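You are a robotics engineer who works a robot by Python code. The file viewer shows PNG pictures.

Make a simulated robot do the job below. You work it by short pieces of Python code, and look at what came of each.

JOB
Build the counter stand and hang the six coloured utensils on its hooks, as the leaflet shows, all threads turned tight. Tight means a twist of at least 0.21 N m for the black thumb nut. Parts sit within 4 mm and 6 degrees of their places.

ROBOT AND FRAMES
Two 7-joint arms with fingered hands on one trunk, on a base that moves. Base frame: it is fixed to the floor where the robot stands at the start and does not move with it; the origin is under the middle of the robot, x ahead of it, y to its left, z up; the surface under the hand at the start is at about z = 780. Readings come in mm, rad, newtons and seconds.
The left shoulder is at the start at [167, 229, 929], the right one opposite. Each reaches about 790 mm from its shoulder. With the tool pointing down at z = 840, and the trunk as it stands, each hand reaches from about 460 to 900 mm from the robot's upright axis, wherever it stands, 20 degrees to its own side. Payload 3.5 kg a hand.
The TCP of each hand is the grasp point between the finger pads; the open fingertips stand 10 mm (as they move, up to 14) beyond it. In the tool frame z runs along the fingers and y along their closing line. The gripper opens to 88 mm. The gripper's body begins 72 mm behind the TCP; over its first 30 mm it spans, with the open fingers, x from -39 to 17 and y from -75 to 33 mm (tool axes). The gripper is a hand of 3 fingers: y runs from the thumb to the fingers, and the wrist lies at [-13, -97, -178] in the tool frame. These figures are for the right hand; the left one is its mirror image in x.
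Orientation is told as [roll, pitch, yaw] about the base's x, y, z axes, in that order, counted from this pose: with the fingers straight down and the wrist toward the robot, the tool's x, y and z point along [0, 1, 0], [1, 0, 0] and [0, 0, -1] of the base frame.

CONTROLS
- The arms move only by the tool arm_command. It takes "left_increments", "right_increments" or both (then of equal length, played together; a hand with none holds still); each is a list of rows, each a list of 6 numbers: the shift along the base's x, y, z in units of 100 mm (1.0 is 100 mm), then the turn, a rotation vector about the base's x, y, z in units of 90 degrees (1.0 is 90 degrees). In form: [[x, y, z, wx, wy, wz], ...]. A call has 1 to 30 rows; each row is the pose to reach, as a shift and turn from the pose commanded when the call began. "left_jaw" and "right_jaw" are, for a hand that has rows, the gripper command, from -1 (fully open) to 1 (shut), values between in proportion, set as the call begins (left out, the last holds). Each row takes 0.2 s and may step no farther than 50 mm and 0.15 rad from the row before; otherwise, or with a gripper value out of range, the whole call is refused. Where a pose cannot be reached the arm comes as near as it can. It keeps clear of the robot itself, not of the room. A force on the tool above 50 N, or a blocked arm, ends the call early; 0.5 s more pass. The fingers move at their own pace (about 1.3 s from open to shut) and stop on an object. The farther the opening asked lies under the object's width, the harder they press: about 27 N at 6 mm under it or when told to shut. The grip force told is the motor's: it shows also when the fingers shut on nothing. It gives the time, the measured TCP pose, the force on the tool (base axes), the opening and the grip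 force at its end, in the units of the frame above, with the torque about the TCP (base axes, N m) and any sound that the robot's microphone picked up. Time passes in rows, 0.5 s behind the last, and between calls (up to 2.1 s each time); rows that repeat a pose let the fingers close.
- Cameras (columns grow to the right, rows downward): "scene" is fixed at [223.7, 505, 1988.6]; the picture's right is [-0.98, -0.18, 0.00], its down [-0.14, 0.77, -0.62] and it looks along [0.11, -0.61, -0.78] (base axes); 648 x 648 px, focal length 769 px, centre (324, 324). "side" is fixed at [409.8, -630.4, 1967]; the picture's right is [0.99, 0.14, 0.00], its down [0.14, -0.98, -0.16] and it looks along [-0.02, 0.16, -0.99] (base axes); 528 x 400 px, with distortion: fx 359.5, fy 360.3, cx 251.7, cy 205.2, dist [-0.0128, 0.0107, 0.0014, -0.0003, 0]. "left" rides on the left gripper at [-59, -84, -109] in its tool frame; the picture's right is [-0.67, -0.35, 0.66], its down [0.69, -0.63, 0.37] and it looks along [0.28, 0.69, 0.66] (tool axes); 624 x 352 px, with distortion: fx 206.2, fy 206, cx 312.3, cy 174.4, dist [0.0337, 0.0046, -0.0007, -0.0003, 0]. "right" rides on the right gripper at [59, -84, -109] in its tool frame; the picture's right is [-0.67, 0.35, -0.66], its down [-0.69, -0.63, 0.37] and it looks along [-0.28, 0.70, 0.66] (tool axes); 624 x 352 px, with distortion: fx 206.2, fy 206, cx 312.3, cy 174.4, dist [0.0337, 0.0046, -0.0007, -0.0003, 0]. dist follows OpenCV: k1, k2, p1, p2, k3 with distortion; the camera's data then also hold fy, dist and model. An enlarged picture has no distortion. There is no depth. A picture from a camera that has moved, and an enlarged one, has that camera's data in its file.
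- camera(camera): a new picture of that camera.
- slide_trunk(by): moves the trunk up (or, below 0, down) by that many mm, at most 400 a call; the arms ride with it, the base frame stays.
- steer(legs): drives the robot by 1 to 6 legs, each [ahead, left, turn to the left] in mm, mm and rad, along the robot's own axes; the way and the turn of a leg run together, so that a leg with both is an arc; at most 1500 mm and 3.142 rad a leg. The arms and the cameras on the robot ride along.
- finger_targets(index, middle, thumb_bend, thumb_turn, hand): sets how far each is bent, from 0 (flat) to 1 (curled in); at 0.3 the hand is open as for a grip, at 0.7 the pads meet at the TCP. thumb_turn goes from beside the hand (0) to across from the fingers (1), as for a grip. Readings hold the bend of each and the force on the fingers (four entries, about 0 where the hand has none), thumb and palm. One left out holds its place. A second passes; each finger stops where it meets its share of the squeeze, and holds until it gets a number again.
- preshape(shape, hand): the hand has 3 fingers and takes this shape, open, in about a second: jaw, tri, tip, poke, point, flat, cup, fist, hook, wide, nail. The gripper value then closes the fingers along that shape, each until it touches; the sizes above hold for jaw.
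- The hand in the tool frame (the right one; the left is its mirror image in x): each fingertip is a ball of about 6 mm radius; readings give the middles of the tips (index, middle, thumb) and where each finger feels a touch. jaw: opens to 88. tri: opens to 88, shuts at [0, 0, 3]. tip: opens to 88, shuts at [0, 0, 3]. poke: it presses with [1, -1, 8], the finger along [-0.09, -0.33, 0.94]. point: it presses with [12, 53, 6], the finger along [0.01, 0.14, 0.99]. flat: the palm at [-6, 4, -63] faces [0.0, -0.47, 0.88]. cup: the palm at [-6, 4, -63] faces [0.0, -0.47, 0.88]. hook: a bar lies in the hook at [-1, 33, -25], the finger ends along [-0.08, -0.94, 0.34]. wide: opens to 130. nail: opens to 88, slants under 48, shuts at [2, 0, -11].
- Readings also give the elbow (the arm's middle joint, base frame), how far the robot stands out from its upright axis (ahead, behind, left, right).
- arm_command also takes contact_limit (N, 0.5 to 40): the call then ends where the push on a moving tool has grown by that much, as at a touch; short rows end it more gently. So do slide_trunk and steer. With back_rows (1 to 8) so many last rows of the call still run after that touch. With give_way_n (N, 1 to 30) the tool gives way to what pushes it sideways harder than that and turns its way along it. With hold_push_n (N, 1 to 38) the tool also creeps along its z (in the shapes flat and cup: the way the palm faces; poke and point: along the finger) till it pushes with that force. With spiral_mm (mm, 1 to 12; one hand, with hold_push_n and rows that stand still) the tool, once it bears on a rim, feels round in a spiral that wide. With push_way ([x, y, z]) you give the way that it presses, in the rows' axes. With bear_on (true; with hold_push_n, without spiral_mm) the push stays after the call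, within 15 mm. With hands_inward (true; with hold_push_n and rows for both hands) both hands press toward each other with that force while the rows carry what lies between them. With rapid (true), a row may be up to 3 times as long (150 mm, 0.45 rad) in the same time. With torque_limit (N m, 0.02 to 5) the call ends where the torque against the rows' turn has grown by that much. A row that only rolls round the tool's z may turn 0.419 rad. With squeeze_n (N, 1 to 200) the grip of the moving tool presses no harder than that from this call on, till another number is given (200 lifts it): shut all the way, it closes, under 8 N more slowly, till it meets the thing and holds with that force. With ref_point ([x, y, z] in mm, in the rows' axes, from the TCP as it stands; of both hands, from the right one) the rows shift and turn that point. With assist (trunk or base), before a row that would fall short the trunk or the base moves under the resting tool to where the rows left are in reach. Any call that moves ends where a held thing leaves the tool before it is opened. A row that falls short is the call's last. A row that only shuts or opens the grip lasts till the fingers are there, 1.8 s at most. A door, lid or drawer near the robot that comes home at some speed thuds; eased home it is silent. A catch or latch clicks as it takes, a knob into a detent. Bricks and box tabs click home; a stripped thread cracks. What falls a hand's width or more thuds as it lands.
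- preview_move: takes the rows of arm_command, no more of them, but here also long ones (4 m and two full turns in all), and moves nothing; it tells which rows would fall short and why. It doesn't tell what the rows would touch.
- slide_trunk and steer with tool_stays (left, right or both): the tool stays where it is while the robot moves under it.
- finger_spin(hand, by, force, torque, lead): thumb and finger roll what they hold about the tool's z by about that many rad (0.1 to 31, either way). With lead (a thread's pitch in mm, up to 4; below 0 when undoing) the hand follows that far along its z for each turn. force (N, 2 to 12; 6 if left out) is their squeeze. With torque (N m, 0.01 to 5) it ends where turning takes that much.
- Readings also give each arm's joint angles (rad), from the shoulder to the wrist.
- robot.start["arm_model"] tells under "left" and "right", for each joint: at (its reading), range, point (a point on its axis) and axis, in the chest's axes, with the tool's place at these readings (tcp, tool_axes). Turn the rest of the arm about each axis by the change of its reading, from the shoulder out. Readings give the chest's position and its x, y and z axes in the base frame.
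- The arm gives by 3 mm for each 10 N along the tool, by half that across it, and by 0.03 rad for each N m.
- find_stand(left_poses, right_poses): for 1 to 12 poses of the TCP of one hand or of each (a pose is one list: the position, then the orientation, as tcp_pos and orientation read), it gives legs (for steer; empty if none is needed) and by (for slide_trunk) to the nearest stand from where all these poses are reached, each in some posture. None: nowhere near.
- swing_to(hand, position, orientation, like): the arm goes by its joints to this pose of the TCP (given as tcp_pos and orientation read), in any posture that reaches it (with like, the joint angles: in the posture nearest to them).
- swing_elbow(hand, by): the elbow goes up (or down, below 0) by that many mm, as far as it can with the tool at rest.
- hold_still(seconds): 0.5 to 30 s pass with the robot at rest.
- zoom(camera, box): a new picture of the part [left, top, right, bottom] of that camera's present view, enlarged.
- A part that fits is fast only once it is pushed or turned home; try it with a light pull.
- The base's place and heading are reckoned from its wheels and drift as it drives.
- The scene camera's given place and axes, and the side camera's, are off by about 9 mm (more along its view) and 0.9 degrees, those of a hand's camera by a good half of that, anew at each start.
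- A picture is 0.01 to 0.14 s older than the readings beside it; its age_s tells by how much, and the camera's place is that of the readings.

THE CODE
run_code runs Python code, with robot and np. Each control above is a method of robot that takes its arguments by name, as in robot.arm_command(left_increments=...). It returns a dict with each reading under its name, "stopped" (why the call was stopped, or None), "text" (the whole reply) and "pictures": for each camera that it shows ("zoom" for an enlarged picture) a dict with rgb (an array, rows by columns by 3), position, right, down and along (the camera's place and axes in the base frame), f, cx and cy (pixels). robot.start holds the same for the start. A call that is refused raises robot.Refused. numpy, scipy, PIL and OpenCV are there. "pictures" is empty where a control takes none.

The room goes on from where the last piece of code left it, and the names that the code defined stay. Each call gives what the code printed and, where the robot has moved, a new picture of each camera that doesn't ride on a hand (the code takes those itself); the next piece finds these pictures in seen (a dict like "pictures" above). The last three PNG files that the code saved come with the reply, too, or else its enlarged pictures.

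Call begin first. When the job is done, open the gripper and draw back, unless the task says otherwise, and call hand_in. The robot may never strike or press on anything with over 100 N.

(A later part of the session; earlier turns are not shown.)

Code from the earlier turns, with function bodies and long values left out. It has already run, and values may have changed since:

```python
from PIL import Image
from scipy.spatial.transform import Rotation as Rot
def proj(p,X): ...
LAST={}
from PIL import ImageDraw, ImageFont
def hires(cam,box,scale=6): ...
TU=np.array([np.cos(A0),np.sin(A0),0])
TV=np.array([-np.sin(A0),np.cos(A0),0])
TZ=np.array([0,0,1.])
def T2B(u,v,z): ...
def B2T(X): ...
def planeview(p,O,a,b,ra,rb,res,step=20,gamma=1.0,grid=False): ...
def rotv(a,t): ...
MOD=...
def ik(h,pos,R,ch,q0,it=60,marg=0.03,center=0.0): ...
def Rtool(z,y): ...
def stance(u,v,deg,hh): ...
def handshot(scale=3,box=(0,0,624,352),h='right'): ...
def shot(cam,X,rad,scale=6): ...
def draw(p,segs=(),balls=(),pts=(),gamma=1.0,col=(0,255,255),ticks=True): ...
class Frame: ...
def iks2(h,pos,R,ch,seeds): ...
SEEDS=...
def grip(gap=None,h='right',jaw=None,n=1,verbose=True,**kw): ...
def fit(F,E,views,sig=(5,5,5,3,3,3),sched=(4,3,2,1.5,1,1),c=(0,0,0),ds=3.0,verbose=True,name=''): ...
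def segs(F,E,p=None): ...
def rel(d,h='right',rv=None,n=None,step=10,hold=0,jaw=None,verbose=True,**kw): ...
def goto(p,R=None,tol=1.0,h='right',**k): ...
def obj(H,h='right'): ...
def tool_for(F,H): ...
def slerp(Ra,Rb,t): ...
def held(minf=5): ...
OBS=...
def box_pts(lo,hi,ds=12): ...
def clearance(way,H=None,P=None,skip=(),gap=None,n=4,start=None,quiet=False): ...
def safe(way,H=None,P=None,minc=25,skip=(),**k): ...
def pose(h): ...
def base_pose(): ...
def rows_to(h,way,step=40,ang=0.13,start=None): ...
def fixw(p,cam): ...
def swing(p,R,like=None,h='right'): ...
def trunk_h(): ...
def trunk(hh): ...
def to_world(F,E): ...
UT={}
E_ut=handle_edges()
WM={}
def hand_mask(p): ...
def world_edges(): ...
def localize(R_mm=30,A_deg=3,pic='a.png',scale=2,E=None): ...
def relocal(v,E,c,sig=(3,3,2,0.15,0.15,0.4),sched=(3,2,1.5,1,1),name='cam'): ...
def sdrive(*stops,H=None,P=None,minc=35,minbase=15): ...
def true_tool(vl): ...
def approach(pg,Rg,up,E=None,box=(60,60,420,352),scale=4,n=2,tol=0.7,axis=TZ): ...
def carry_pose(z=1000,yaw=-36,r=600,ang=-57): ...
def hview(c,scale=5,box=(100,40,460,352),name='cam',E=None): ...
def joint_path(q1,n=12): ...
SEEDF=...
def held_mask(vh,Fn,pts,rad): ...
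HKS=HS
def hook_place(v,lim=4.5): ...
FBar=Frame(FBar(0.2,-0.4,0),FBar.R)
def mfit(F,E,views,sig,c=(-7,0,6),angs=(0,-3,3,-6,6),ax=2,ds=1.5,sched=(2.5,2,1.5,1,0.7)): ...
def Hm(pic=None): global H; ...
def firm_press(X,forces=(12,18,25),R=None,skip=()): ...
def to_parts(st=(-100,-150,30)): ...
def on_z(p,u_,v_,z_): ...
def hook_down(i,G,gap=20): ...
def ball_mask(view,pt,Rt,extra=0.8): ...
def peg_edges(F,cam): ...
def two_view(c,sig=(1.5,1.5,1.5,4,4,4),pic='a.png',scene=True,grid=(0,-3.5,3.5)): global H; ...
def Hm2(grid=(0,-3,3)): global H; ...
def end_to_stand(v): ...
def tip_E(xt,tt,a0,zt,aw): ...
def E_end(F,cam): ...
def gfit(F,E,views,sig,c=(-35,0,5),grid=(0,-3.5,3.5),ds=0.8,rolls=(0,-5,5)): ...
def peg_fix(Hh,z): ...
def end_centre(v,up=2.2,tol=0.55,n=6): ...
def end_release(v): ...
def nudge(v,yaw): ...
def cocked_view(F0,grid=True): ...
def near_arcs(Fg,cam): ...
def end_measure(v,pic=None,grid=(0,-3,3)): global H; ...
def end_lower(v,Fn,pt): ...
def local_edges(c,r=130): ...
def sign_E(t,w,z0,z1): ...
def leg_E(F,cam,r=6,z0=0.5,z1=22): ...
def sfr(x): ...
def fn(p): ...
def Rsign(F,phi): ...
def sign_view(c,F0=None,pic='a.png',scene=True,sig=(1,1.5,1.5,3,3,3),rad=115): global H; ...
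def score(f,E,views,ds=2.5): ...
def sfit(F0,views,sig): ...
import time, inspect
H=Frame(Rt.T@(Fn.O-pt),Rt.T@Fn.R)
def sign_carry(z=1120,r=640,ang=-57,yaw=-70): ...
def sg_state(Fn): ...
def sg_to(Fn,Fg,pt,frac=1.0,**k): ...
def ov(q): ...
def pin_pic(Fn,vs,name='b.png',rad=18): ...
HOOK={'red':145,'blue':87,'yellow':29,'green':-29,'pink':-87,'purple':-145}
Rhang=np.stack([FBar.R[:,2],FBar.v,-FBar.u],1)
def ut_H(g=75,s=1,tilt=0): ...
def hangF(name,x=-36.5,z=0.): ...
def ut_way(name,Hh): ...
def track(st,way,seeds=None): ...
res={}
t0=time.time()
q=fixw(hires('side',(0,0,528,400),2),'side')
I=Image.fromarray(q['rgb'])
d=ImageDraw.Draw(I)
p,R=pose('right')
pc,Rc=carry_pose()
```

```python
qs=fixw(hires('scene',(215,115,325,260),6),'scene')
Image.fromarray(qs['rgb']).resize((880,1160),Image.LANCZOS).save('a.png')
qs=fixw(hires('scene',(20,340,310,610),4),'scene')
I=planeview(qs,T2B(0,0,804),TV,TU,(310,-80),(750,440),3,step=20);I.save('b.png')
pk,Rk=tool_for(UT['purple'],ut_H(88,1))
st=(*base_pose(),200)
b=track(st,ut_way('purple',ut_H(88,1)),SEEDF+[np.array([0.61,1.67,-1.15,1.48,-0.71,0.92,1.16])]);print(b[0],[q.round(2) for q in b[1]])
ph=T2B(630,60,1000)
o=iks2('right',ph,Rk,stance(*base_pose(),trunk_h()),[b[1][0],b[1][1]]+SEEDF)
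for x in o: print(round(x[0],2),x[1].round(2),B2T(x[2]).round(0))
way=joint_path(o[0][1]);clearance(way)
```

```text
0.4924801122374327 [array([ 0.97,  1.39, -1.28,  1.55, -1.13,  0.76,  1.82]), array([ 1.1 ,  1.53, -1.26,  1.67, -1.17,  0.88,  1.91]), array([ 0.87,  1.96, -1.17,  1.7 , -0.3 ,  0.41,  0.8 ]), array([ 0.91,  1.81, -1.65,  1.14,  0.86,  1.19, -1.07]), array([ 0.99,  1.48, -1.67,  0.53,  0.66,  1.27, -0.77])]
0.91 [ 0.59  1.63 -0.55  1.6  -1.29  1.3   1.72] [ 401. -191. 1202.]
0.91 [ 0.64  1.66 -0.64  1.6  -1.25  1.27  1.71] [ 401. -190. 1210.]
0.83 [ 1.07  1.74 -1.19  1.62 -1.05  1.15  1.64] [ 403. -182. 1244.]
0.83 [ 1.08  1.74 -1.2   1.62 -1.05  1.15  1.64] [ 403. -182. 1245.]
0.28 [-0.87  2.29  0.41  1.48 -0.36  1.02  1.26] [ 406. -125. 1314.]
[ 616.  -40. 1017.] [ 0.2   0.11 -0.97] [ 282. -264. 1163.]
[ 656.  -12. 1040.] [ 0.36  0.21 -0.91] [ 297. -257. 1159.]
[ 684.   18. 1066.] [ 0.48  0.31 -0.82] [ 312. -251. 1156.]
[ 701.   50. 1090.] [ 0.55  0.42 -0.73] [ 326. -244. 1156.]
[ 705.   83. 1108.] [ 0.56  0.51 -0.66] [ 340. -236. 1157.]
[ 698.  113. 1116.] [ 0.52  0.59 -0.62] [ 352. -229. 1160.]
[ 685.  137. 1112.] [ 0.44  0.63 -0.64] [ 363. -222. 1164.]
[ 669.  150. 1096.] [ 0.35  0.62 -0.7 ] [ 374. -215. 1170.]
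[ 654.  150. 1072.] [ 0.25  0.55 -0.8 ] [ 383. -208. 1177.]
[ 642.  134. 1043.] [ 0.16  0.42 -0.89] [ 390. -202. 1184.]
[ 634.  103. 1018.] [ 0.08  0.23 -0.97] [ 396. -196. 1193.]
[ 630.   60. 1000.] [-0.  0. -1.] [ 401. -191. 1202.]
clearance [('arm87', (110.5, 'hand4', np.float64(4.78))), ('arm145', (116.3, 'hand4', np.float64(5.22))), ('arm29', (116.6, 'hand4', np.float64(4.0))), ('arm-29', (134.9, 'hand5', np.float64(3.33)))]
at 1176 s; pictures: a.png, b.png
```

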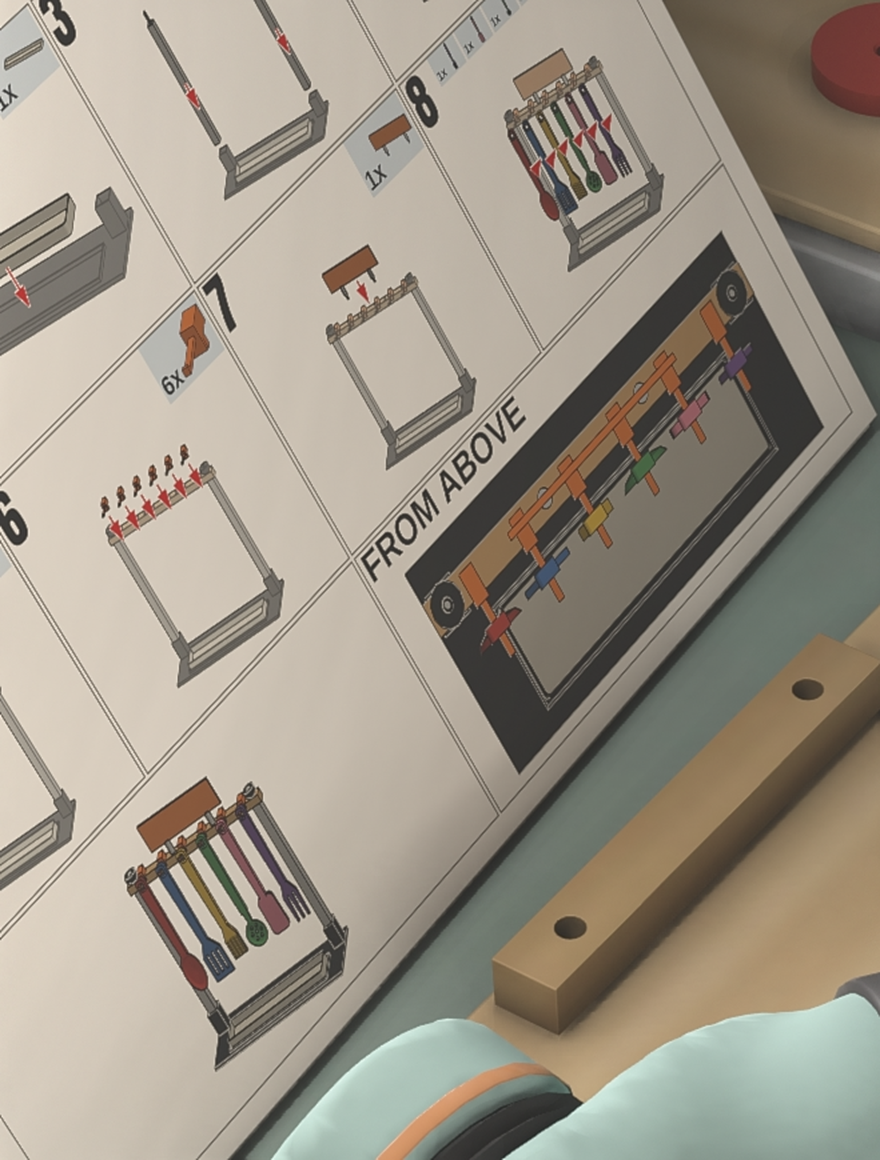

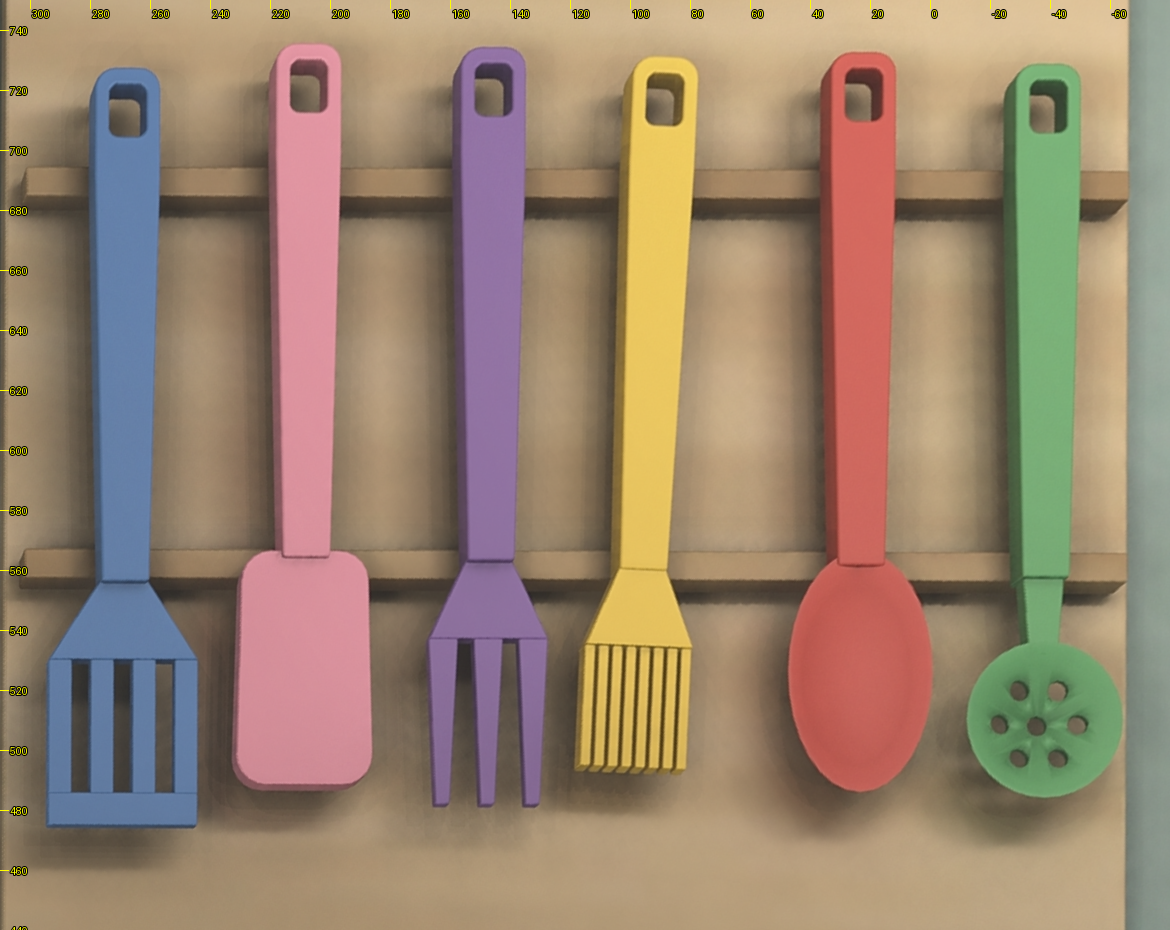

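```python
swing(ph,Rk,like=o[0][1])
trunk(200)
HEADS={'blue':(25,-237),'pink':(23,-232),'purple':(20,-236),'yellow':(19,-222),'red':(24,-230),'green':(26,-228)}
OBS.pop('utensils',None)
def ut_obs(name,F):
    w,L=HEADS[name];OBS['h_'+name]=(F,[-156,-11,-10],[14,11,0]);OBS['hd_'+name]=(F,[L,-w,-16],[-152,w,0])
for n_,F in UT.items(): ut_obs(n_,F)
OBS['uboard']=(OBS['table'][0],[430,-75,780],[770,305,791])
def P_ut(name):
    w,L=HEADS[name];return np.r_[box_pts([-156,-10,-10],[14,10,0]),box_pts([L,-w,-14],[-152,w,0])]
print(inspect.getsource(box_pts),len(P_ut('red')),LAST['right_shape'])
grip(33,n=3)
goto(pk+TZ*70,Rk,step=30)
vl=hview(pk,name='cam',box=(60,40,460,352),scale=4)
f=fit(UT['purple'],E_ut,[vl],sig=(2,2,1,.3,.3,1),c=(-70,0,0),sched=(2,1.5,1,0.8),name='purple')
draw(vl,segs=segs(f,E_ut,vl)).save('a.png')
```

```text
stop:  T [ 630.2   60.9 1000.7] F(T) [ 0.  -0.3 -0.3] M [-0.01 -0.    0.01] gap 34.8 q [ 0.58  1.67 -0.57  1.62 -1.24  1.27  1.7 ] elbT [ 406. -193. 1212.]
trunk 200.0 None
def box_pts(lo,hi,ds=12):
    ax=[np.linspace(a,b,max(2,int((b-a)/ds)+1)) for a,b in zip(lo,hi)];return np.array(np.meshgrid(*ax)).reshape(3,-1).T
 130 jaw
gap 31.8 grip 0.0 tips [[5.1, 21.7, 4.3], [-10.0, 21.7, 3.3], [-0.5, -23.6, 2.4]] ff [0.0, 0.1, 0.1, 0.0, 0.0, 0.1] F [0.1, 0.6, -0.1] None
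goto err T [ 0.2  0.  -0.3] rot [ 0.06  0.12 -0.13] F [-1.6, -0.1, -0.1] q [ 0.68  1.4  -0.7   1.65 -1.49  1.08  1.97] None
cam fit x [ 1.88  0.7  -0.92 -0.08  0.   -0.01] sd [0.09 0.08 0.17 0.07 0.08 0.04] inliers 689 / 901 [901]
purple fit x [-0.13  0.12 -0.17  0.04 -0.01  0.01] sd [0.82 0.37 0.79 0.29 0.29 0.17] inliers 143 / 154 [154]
at 1184 s; pictures: scene, side, a.png
```

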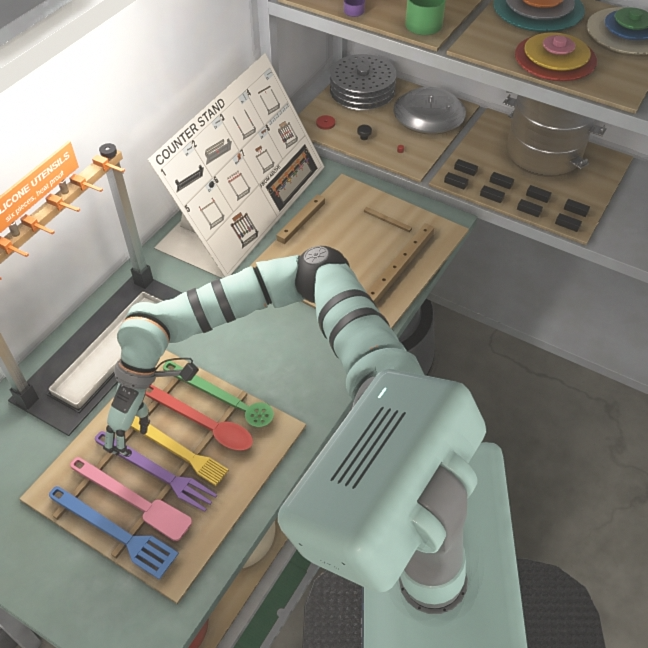

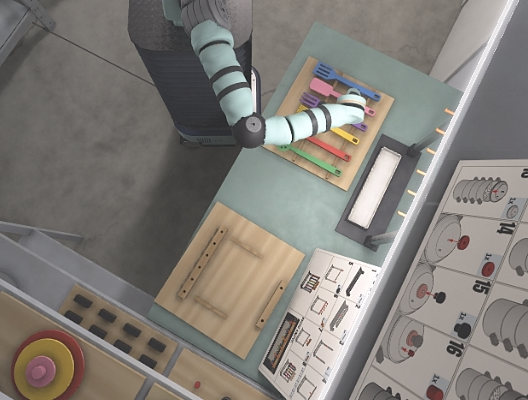

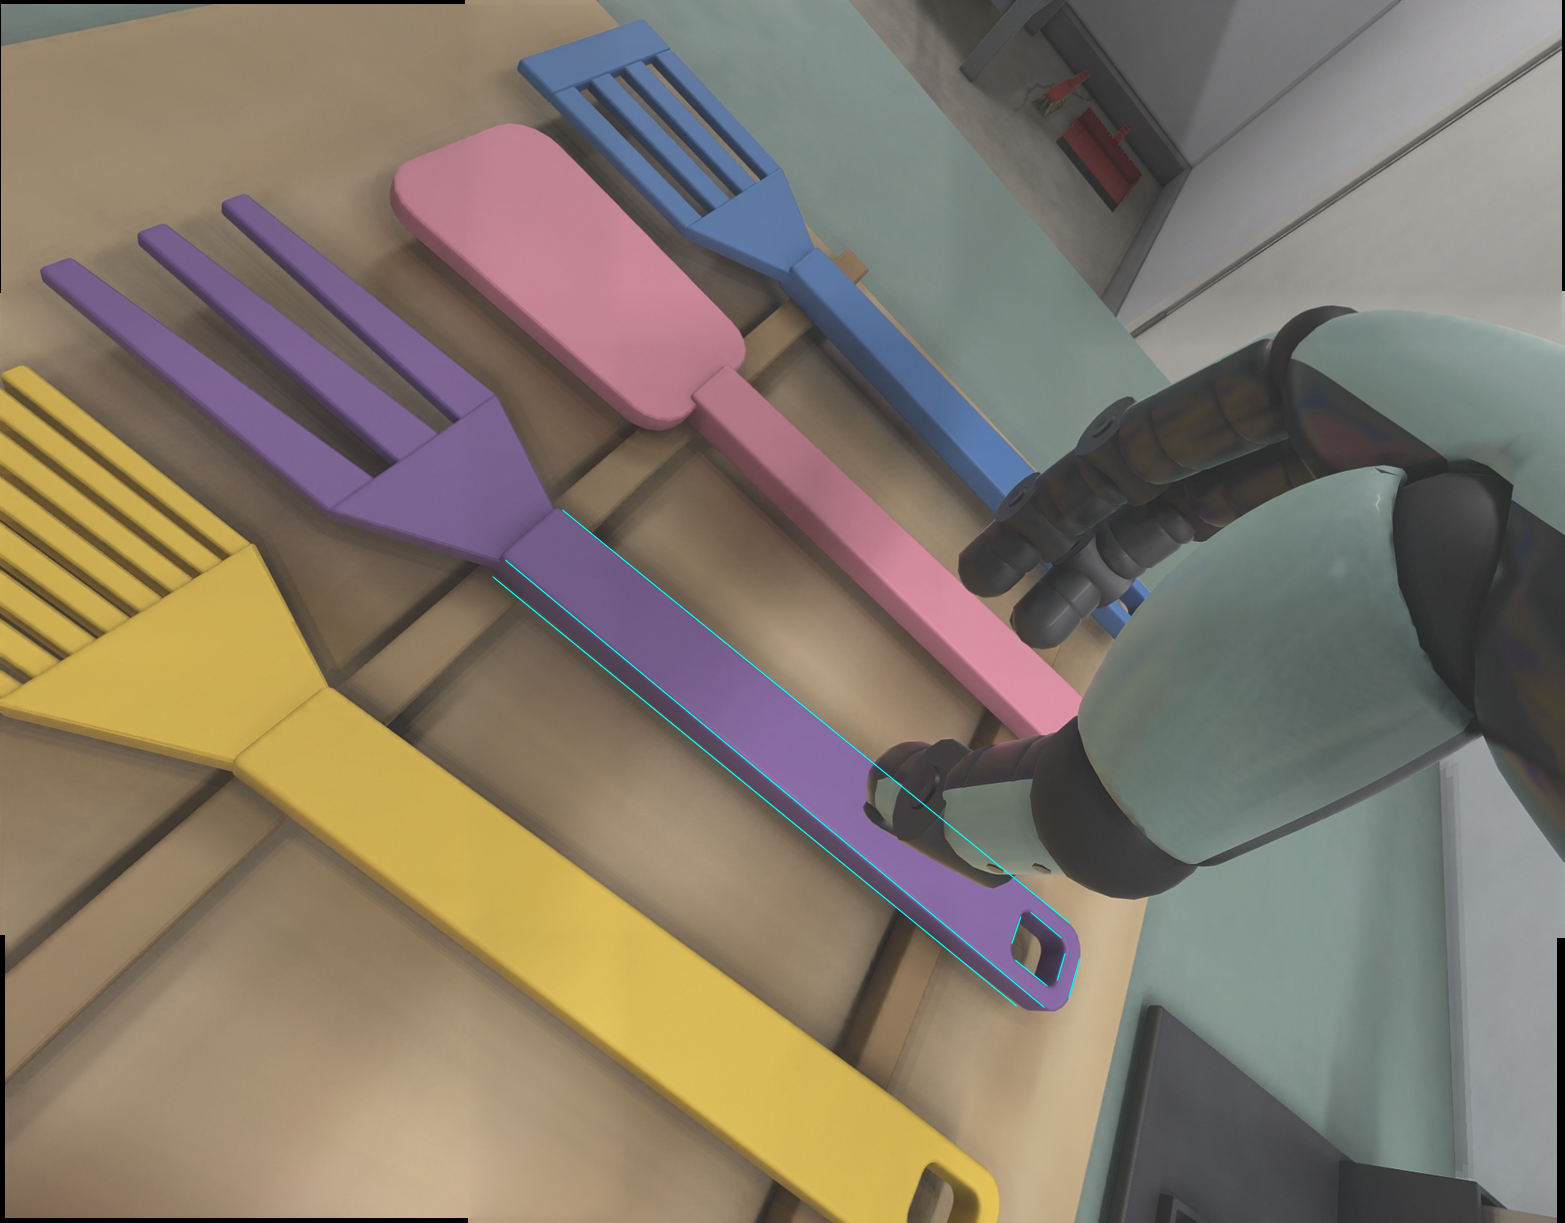

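```python
vz=relocal(hand_mask(fixw(handshot(6,(120,120,360,310)),'right')),world_edges(),pk,sig=(3,3,3,.2,.2,.4),name='cam')
F=UT['purple'];a=F(-155,-7.9,0)-F(7,-10.9,0);a/=-np.linalg.norm(a)
I1=planeview(vz,F(0,-10.8,0),a,F.R[:,2],(-170,20),(12,-22),9,step=5,gamma=0.6)
F=UT['yellow'];a=F(-155,-7.9,0)-F(7,-10.9,0);a/=-np.linalg.norm(a)
I2=planeview(vl,F(0,-10.8,0),a,F.R[:,2],(-170,20),(12,-22),9,step=5,gamma=0.6)
F=UT['pink'];a=F(-155,-7.9,0)-F(7,-10.9,0);a/=-np.linalg.norm(a)
I3=planeview(vl,F(0,-10.8,0),a,F.R[:,2],(-170,20),(12,-22),9,step=5,gamma=0.6)
I=Image.new('RGB',(I1.width,I1.height*3));I.paste(I1,(0,0));I.paste(I2,(0,I1.height));I.paste(I3,(0,2*I1.height));I.save('a.png')
```

```text
cam fit x [ 1.92  0.75 -1.07 -0.   -0.08 -0.03] sd [0.11 0.11 0.22 0.08 0.11 0.07] inliers 499 / 609 [609]
at 1184 s; pictures: a.png
```

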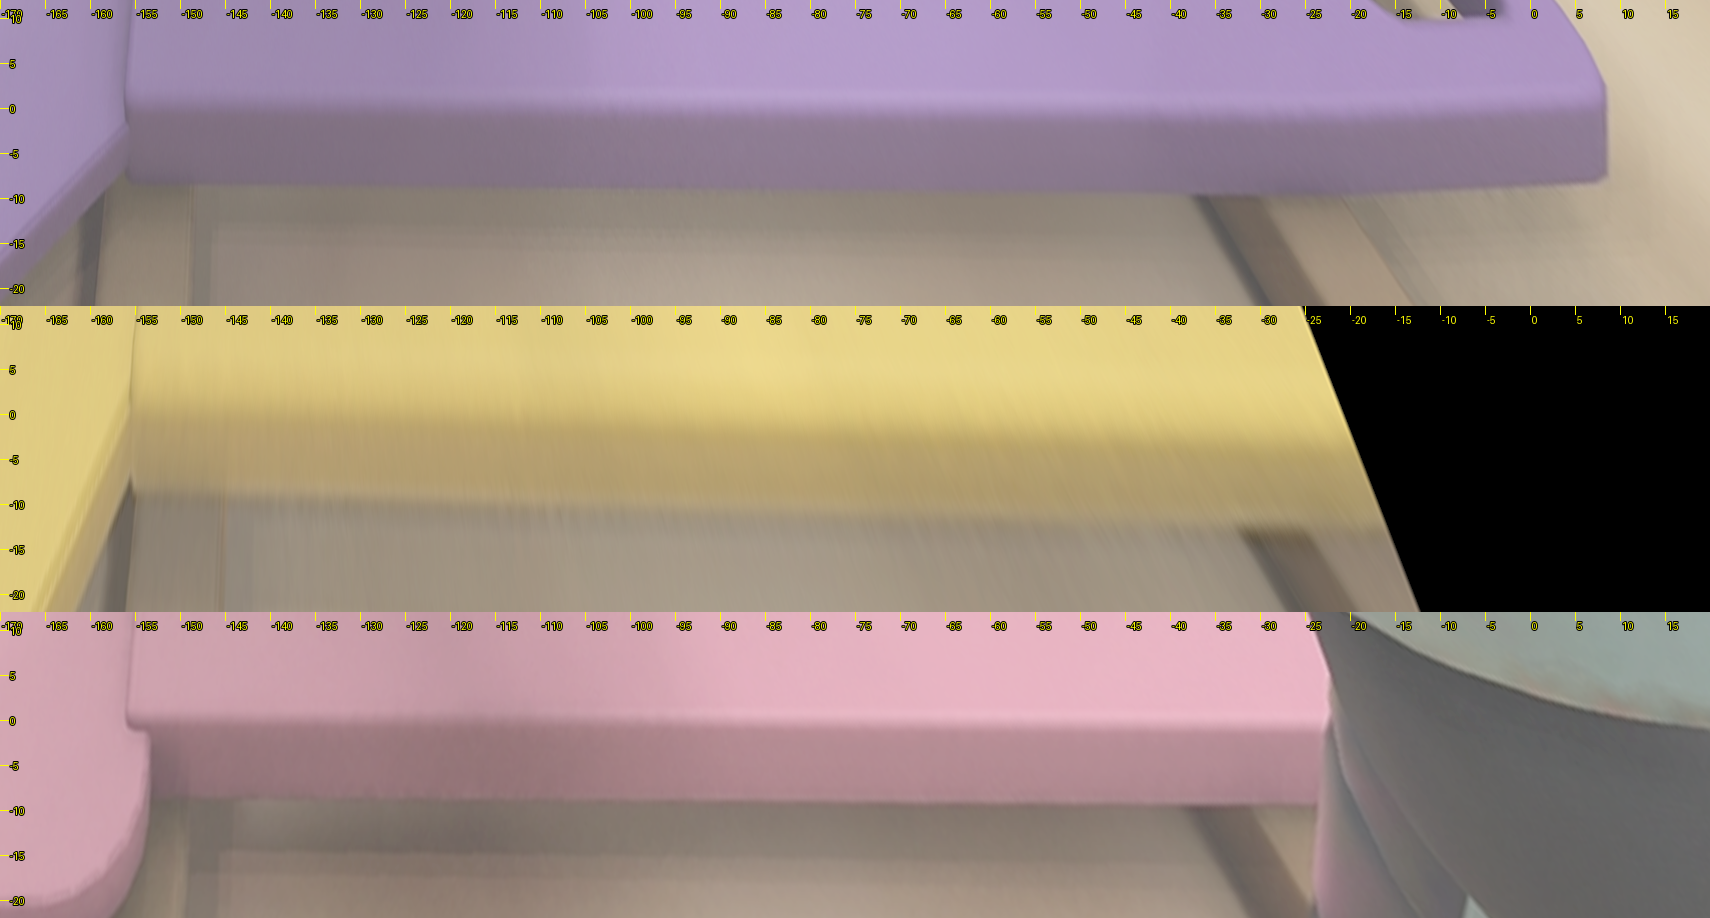

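```python
A_=lambda *a:np.array(a,float)
E_ut=[]
for s in(1,-1):
    for (x0,w0),(x1,w1) in[((6,10.9),(-20,10.9)),((-20,10.9),(-154,7.75))]:
        E_ut+=[(A_(x0,s*w0,0),A_(x1,s*w1,0),A_(0,0,1),A_(0,s,0)),(A_(x0,s*w0,-8.9),A_(x1,s*w1,-8.9),A_(0,0,-1),A_(0,s,0))]
    E_ut+=[(A_(6,s*6.2,0),A_(-6,s*6.2,0),A_(0,0,1),A_(0,0,1)),(A_(s*8.7,-3.5,0),A_(s*8.7,3.5,0),A_(0,0,1),A_(0,0,1))]*2
E_ut+=[(A_(14,-5,0),A_(14,5,0),A_(0,0,1),A_(1,0,0))]*2+[(A_(-155.3,-6.5,0),A_(-155.3,6.5,0),A_(0,0,1),A_(0,0,1))]
sv=shot('scene',T2B(620,120,805),200,4)
for n_ in UT:
    f=fit(UT[n_],E_ut,[vl,sv],sig=(1,1,.5,.2,.2,1),c=(-70,0,0),sched=(2,1.5,1,0.8),name=n_)
    UT[n_]=f;WM[n_]=to_world(f,E_ut);ut_obs(n_,f)
def ut_H(g=88,s=1,tilt=0):
    R=rotv(np.array([0,1.,0]),np.radians(-tilt))@Rtool(np.array([0,0,-1.]),np.array([0,s,0.]))
    p=np.array([-g,0,-4.6])-R[:,2]*3;return Frame(-R.T@p,R.T)
name='purple';Hn=ut_H(88);pk,Rk=tool_for(UT[name],Hn)
print(clearance([(pk,Rk)],n=6))
d,vl=approach(pk,Rk,22,box=(100,60,420,352))
r=rel(d-TZ*22,n=4,hold=1,contact_limit=3)
vl=hview(pk,name='cam',box=(140,80,420,340),scale=5);pt,Rt=true_tool(vl)
print(UT[name].inv(pt+np.array(LAST['right_fingertips'])@Rt.T).round(1))
draw(vl,segs=segs(UT[name],E_ut,vl)).save('a.png')
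```

```text
blue fit x [ 0.16 -0.   -0.04  0.03 -0.03 -0.06] sd [0.27 0.07 0.13 0.19 0.14 0.08] inliers 291 / 296 [100, 196]
pink fit x [ 0.05  0.01 -0.04  0.01 -0.03 -0.07] sd [0.29 0.06 0.15 0.19 0.14 0.08] inliers 291 / 295 [99, 196]
purple fit x [-0.19  0.05 -0.01  0.01 -0.07  0.  ] sd [0.28 0.05 0.13 0.19 0.12 0.06] inliers 341 / 362 [172, 190]
yellow fit x [-0.08  0.01 -0.11 -0.   -0.   -0.03] sd [0.31 0.06 0.19 0.19 0.15 0.08] inliers 317 / 324 [158, 166]
red fit x [-0.09  0.04 -0.02  0.02 -0.01 -0.01] sd [0.41 0.22 0.47 0.2  0.19 0.12] inliers 191 / 194 [194]
green fit x [-0.02  0.07 -0.01  0.01 -0.02 -0.04] sd [0.37 0.24 0.47 0.2  0.19 0.13] inliers 184 / 188 [188]
clearance [('h_purple', (4.4, 'hand2', np.float64(1.0))), ('uboard', (7.9, 'hand1', np.float64(1.0))), ('h_pink', (8.5, 'hand4', np.float64(1.0))), ('h_yellow', (14.0, 'hand2', np.float64(1.0))), ('table', (16.9, 'hand1', np.float64(1.0))), ('hd_pink', (51.5, 'hand3', np.float64(1.0)))]
4.4
goto err T [ 1.9  0.1 -0. ] rot [-0.28 -0.23 -0.13] F [0.1, 0.8, -0.1] q [ 0.64  1.32 -0.74  1.59 -1.52  1.01  1.93] None
  approach err T [ 0.98 -1.45 -0.13] rot [-0.02 -0.24 -0.11] 654 697 [0.09 0.1  0.16]
  approach err T [-0.19  0.16  0.43] rot [-0.06 -0.25 -0.13] 631 681 [0.1  0.1  0.17]
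stop:  T [630.  147.3 806.9] F(T) [ 0.8 -0.1  0.6] M [-0.01  0.03 -0.01] gap 31.8 q [ 0.62  1.28 -0.75  1.55 -1.53  0.98  1.91] elbT [ 442. -139. 1071.]
cam fit x [ 1.57  0.25  0.7  -0.09 -0.05  0.06] sd [0.11 0.11 0.16 0.07 0.09 0.07] inliers 549 / 585 [585]
[[-92.9  21.4  -6.9]
 [-77.8  21.4  -5.8]
 [-87.3 -23.9  -5. ]]
at 1187 s; pictures: scene, side, a.png
```

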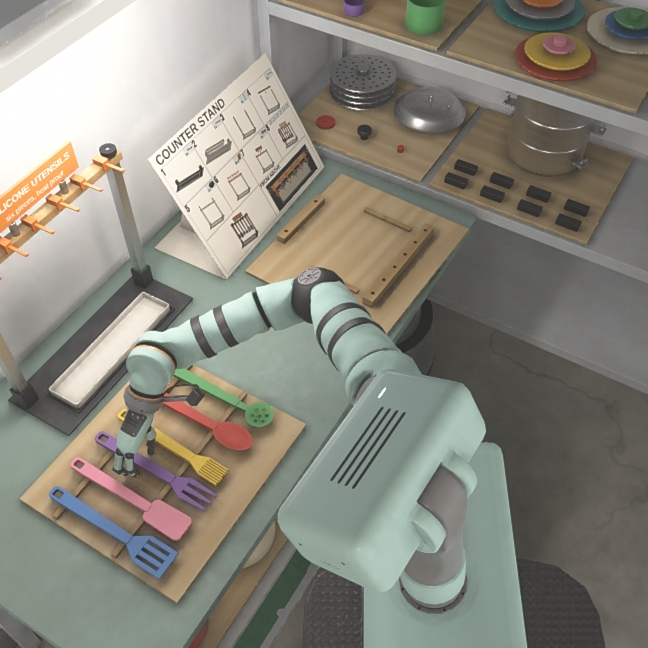

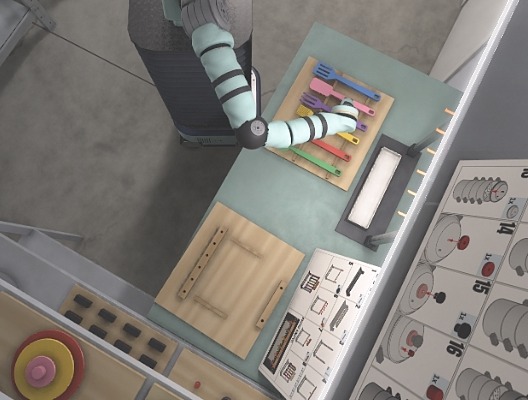

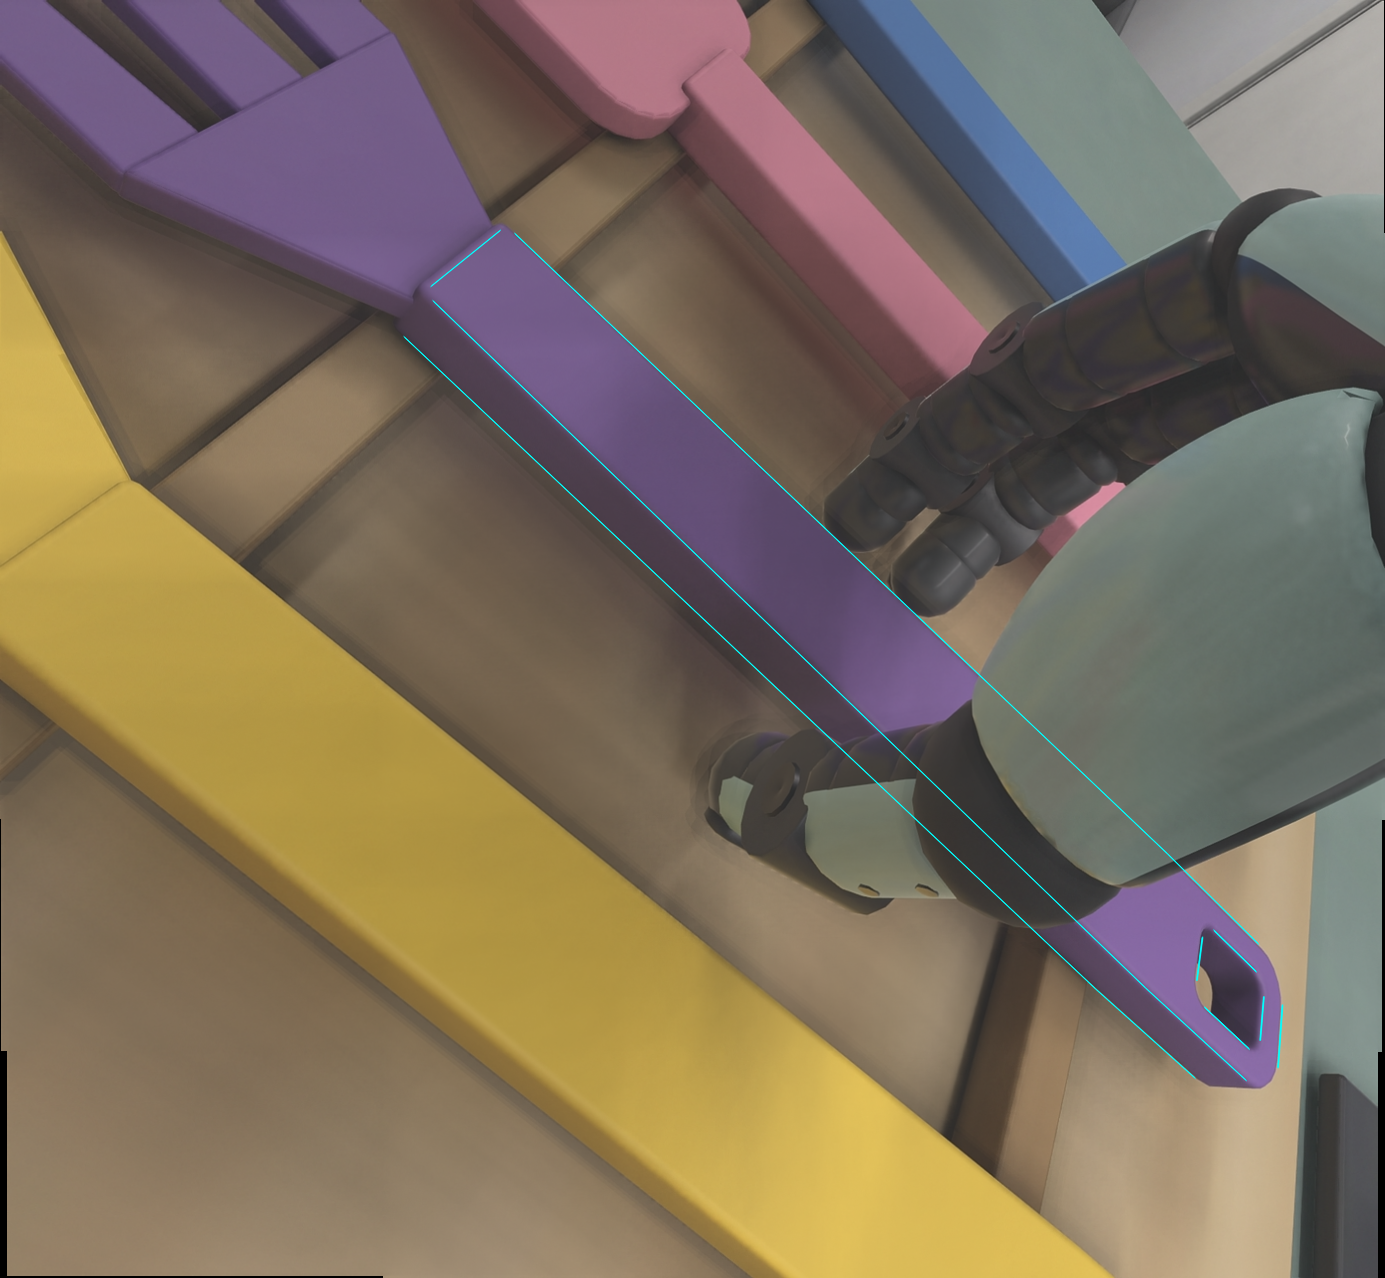

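```python
def ufit(F0,views,sig=(1.5,1.5,1.5,3,3,4),g=88):
    fs=[]
    for rz,ry,rx in[(0,0,0),(2.5,0,0),(-2.5,0,0),(0,3,0),(0,-3,0),(6,0,0),(-6,0,0),(0,7,0),(0,-7,0),(11,0,0),(-11,0,0)]:
        Rr=Rot.from_rotvec(F0.R@np.radians([rx,ry,rz])).as_matrix();cw=F0(-g,0,-4.5)
        f=fit(Frame(cw+Rr@(F0.O-cw),Rr@F0.R),E_ut,views,sig=sig,c=(-g,0,-4.5),sched=(3,2.5,2,1.5,1,0.8),ds=2.5,verbose=False);f.score=score(f,E_ut,views) if hasattr(f,'ntot') else 0;fs.append(f)
    f=max(fs,key=lambda f:f.score);f.scores=[round(g_.score) for g_ in fs];return f
def ut_view(pic='a.png',scene=True,F0=None,rad=135,loc=True,box=(110,70,450,352)):
    global H
    raw=fixw(handshot(5,box),'right');p,R=pose('right');Fo=F0 or obj(H)
    vh=hand_mask(dict(raw));Q=np.array([[x,0,-4.5] for x in np.arange(-235,15,8.)]);held_mask(vh,Fo,Q,17)
    vl=relocal(vh,world_edges(),p,sig=(3,3,3,.2,.2,.4),sched=(4,3,2,1.5,1,1),name=None) if loc else vh
    pt,Rt=true_tool(vl);F1=F0 or Frame(pt+Rt@H.O,Rt@H.R)
    vs=[ball_mask(dict(vl),pt,Rt,1.5)]
    if scene:
        try: vs.append(ball_mask(shot('scene',F1(-75,0,0),rad,5),pt,Rt,2))
        except Exception as e: print('no scene',e)
    f=ufit(F1,vs);Hh=Frame(Rt.T@(f.O-pt),Rt.T@f.R)
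    print('   t %.1f'%LAST['time_s'],'loc',(vl['loc'].n,vl['loc'].ntot,vl['loc'].sd[:3].round(2)) if loc else '','| fit',max(f.scores),f.n,f.ntot,'sd',f.sd.round(2),'| in hand',Rot.from_matrix(Hn.R.T@Hh.R).as_rotvec(degrees=True).round(1),'grip at',Hh.inv(np.array([[0,0,3.]]))[0].round(1))
    H=Hh
    if pic:
        ims=[draw(v,segs=segs(f,E_ut,v)) for v in vs];ims=[i.resize((int(i.width*800/i.height),800),Image.LANCZOS) for i in ims]
        I=Image.new('RGB',(sum(i.width for i in ims),800));x=0
        for i in ims: I.paste(i,(x,0));x+=i.width
        I.save(pic)
    return f,pt,Rt,vs
H=Frame(Rt.T@(UT[name].O-pt),Rt.T@UT[name].R)
WM.pop(name);OBS.pop('h_'+name);OBS.pop('hd_'+name)
grip(jaw=1,n=8,squeeze_n=10)
f,pt,Rt,vs=ut_view('a.png')
if held():
    r=rel(TZ*15,n=5,hold=2,contact_limit=4);held()
    f,pt,Rt,vs=ut_view('b.png')
```

```text
gap 12.3 grip 9.8 tips [[6.0, 9.8, 4.3], [-8.8, 10.8, 2.4], [0.3, -16.0, 3.3]] ff [7.3, 2.9, 0.0, 0.0, 10.0, 0.0] F [0.0, 0.3, 0.2] None
   t 1189.1 loc (452, 480, array([0.11, 0.1 , 0.17])) | fit 221 275 315 sd [0.26 0.11 0.16 0.81 0.14 0.09] | in hand [-0.3 -0.7 -0.1] grip at [-87.9   1.9  -3.7]
   ff [7.3, 2.9, 0.0, 0.0, 10.0, 0.0] [[6.0, 9.8, 4.3], [-8.8, 10.8, 2.4], [0.3, -16.0, 3.3]] 12.3 OK
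stop:  T [630.2 149.8 822. ] F(T) [-0.1 -0.  -0.7] M [ 0.03  0.01 -0.03] gap 12.2 q [ 0.64  1.31 -0.74  1.58 -1.52  1.    1.93] elbT [ 442. -139. 1081.]
   ff [7.6, 2.7, 0.1, 0.0, 10.0, 0.1] [[6.0, 9.8, 4.3], [-8.8, 10.8, 2.4], [1.2, -16.0, 2.9]] 12.2 OK
   t 1190.7 loc (466, 504, array([0.12, 0.09, 0.17])) | fit 285 322 342 sd [0.25 0.07 0.12 0.73 0.11 0.07] | in hand [-0.8 -1.4 -0. ] grip at [-87.5   3.1  -5. ]
at 1191 s; pictures: scene, side, a.png, b.png
```

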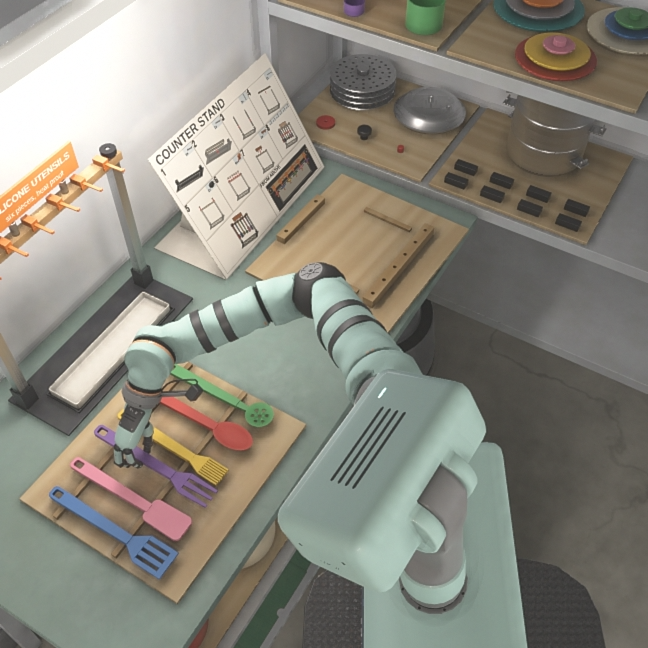

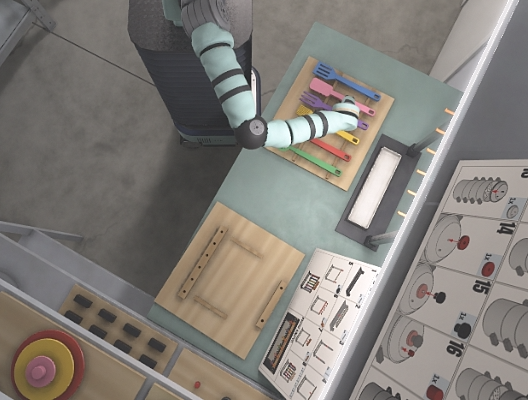

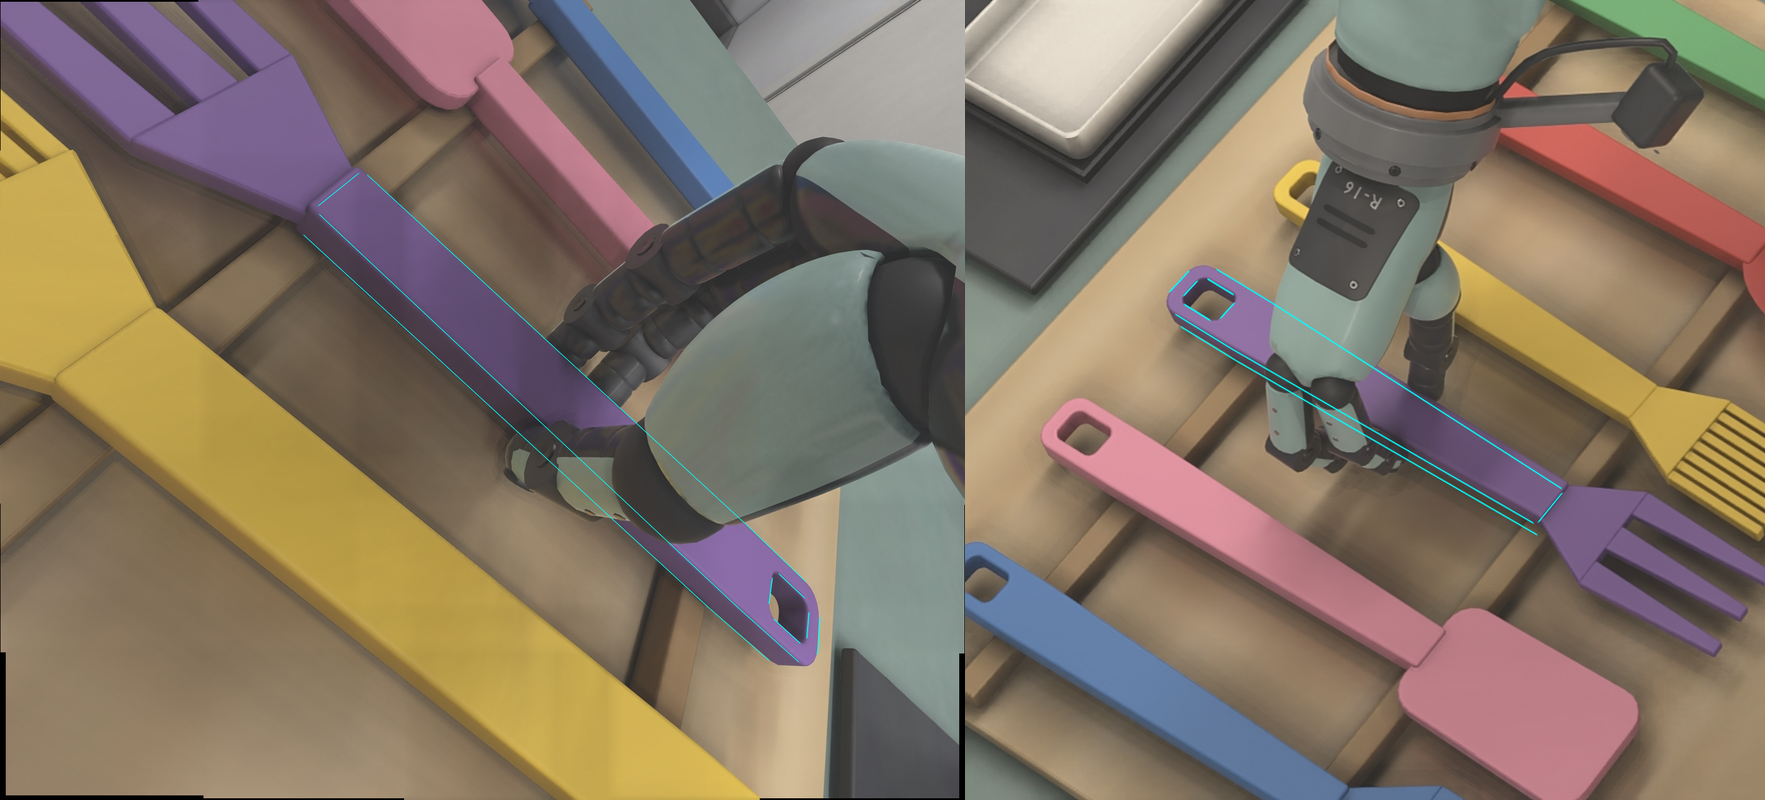

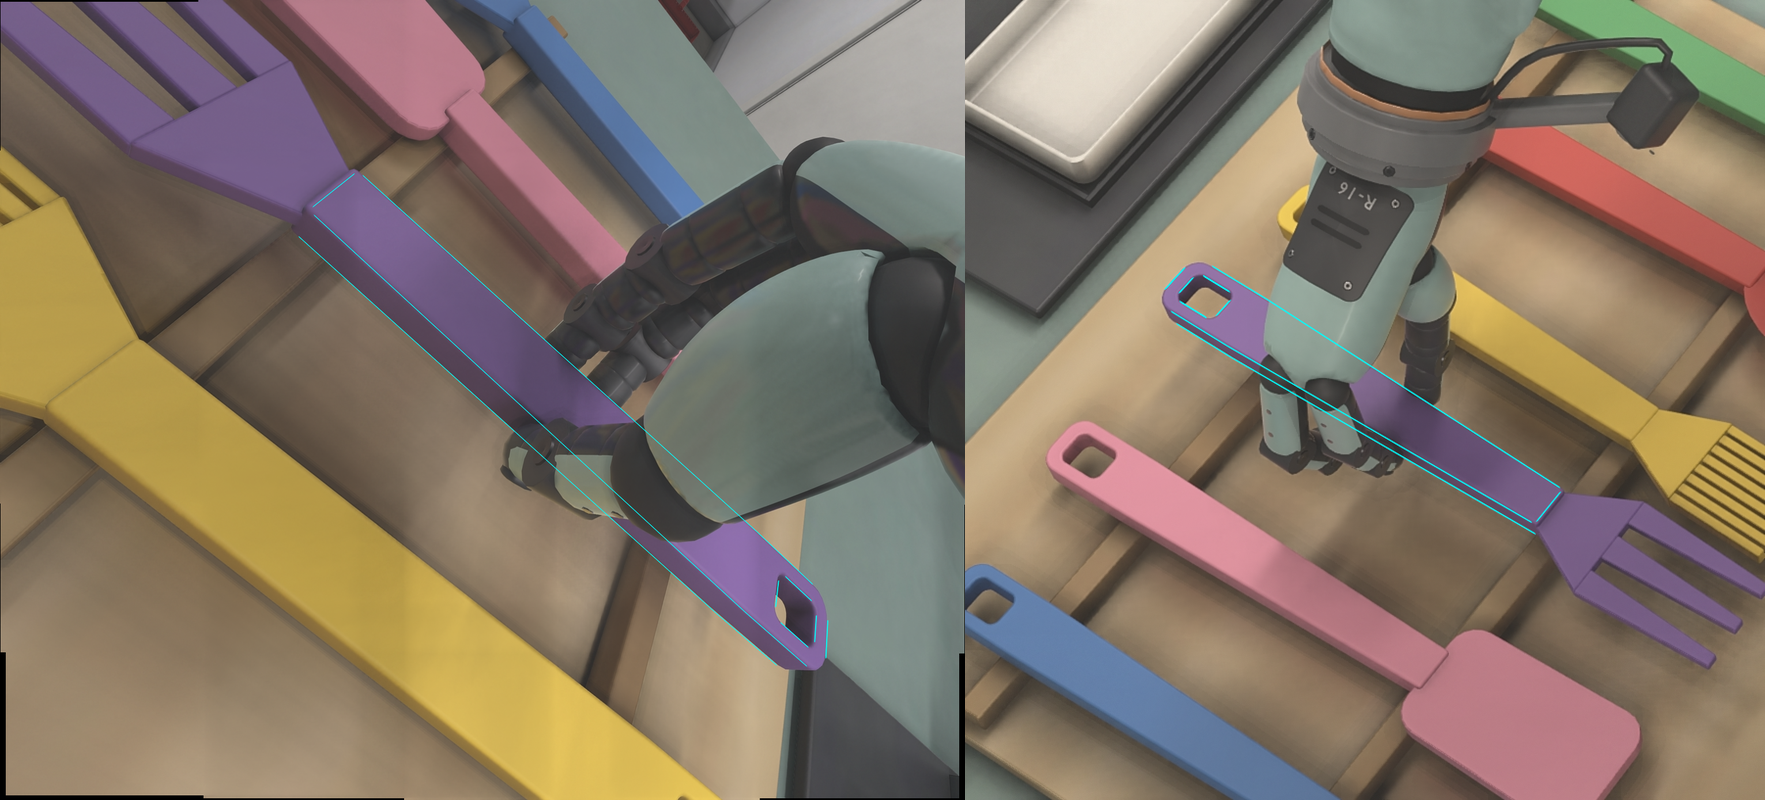

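```python
def hangF(name,x=-41.,z=6.0,y=0.):
    K=HKS[HOOK[name]];return Frame(K(x,y,z),np.stack([TZ,np.cross(TZ,np.cross(FBar.v,TZ)),-np.cross(FBar.v,TZ)],1))
print(np.linalg.det(hangF('purple').R),B2T(hangF('purple').R.T).round(3))
def ut_path(name):
    p0,R0=pose('right');p1,R1=tool_for(hangF(name,-90),H);z0=B2T(p0)[2]
    a=p0+TZ*(900-z0);m=(a+p1)/2+TZ*15-TU*10
    return [(a,R0),(m,slerp(R0,R1,0.5)),(p1-TU*20,R1),(p1,R1)]
way=ut_path(name);clearance(way,H,P_ut(name),n=6)
rows=rows_to('right',way+[tool_for(hangF(name,-38,-3),H)],35,0.12);print(len(rows),robot.preview_move(right_increments=rows)['text'])
```

```text
1.0000000000000002 [[ 0.    0.    1.  ]
 [-0.01  1.    0.  ]
 [-1.   -0.01  0.  ]]
clearance [('hd_yellow', (8.0, 'held', np.float64(0.0))), ('uboard', (14.3, 'held', np.float64(0.0))), ('h_yellow', (18.7, 'held', np.float64(0.0))), ('hd_pink', (19.4, 'held', np.float64(0.0))), ('h_pink', (22.7, 'hand3', np.float64(0.0))), ('table', (23.3, 'held', np.float64(0.0)))]
20 every row is in reach
right fingertips at the last pose, as now bent (base frame): [[762.0, -423.0, 1027.0], [761.0, -422.0, 1042.0], [753.0, -448.0, 1032.0]]
at 1191 s; pictures: scene, side
```

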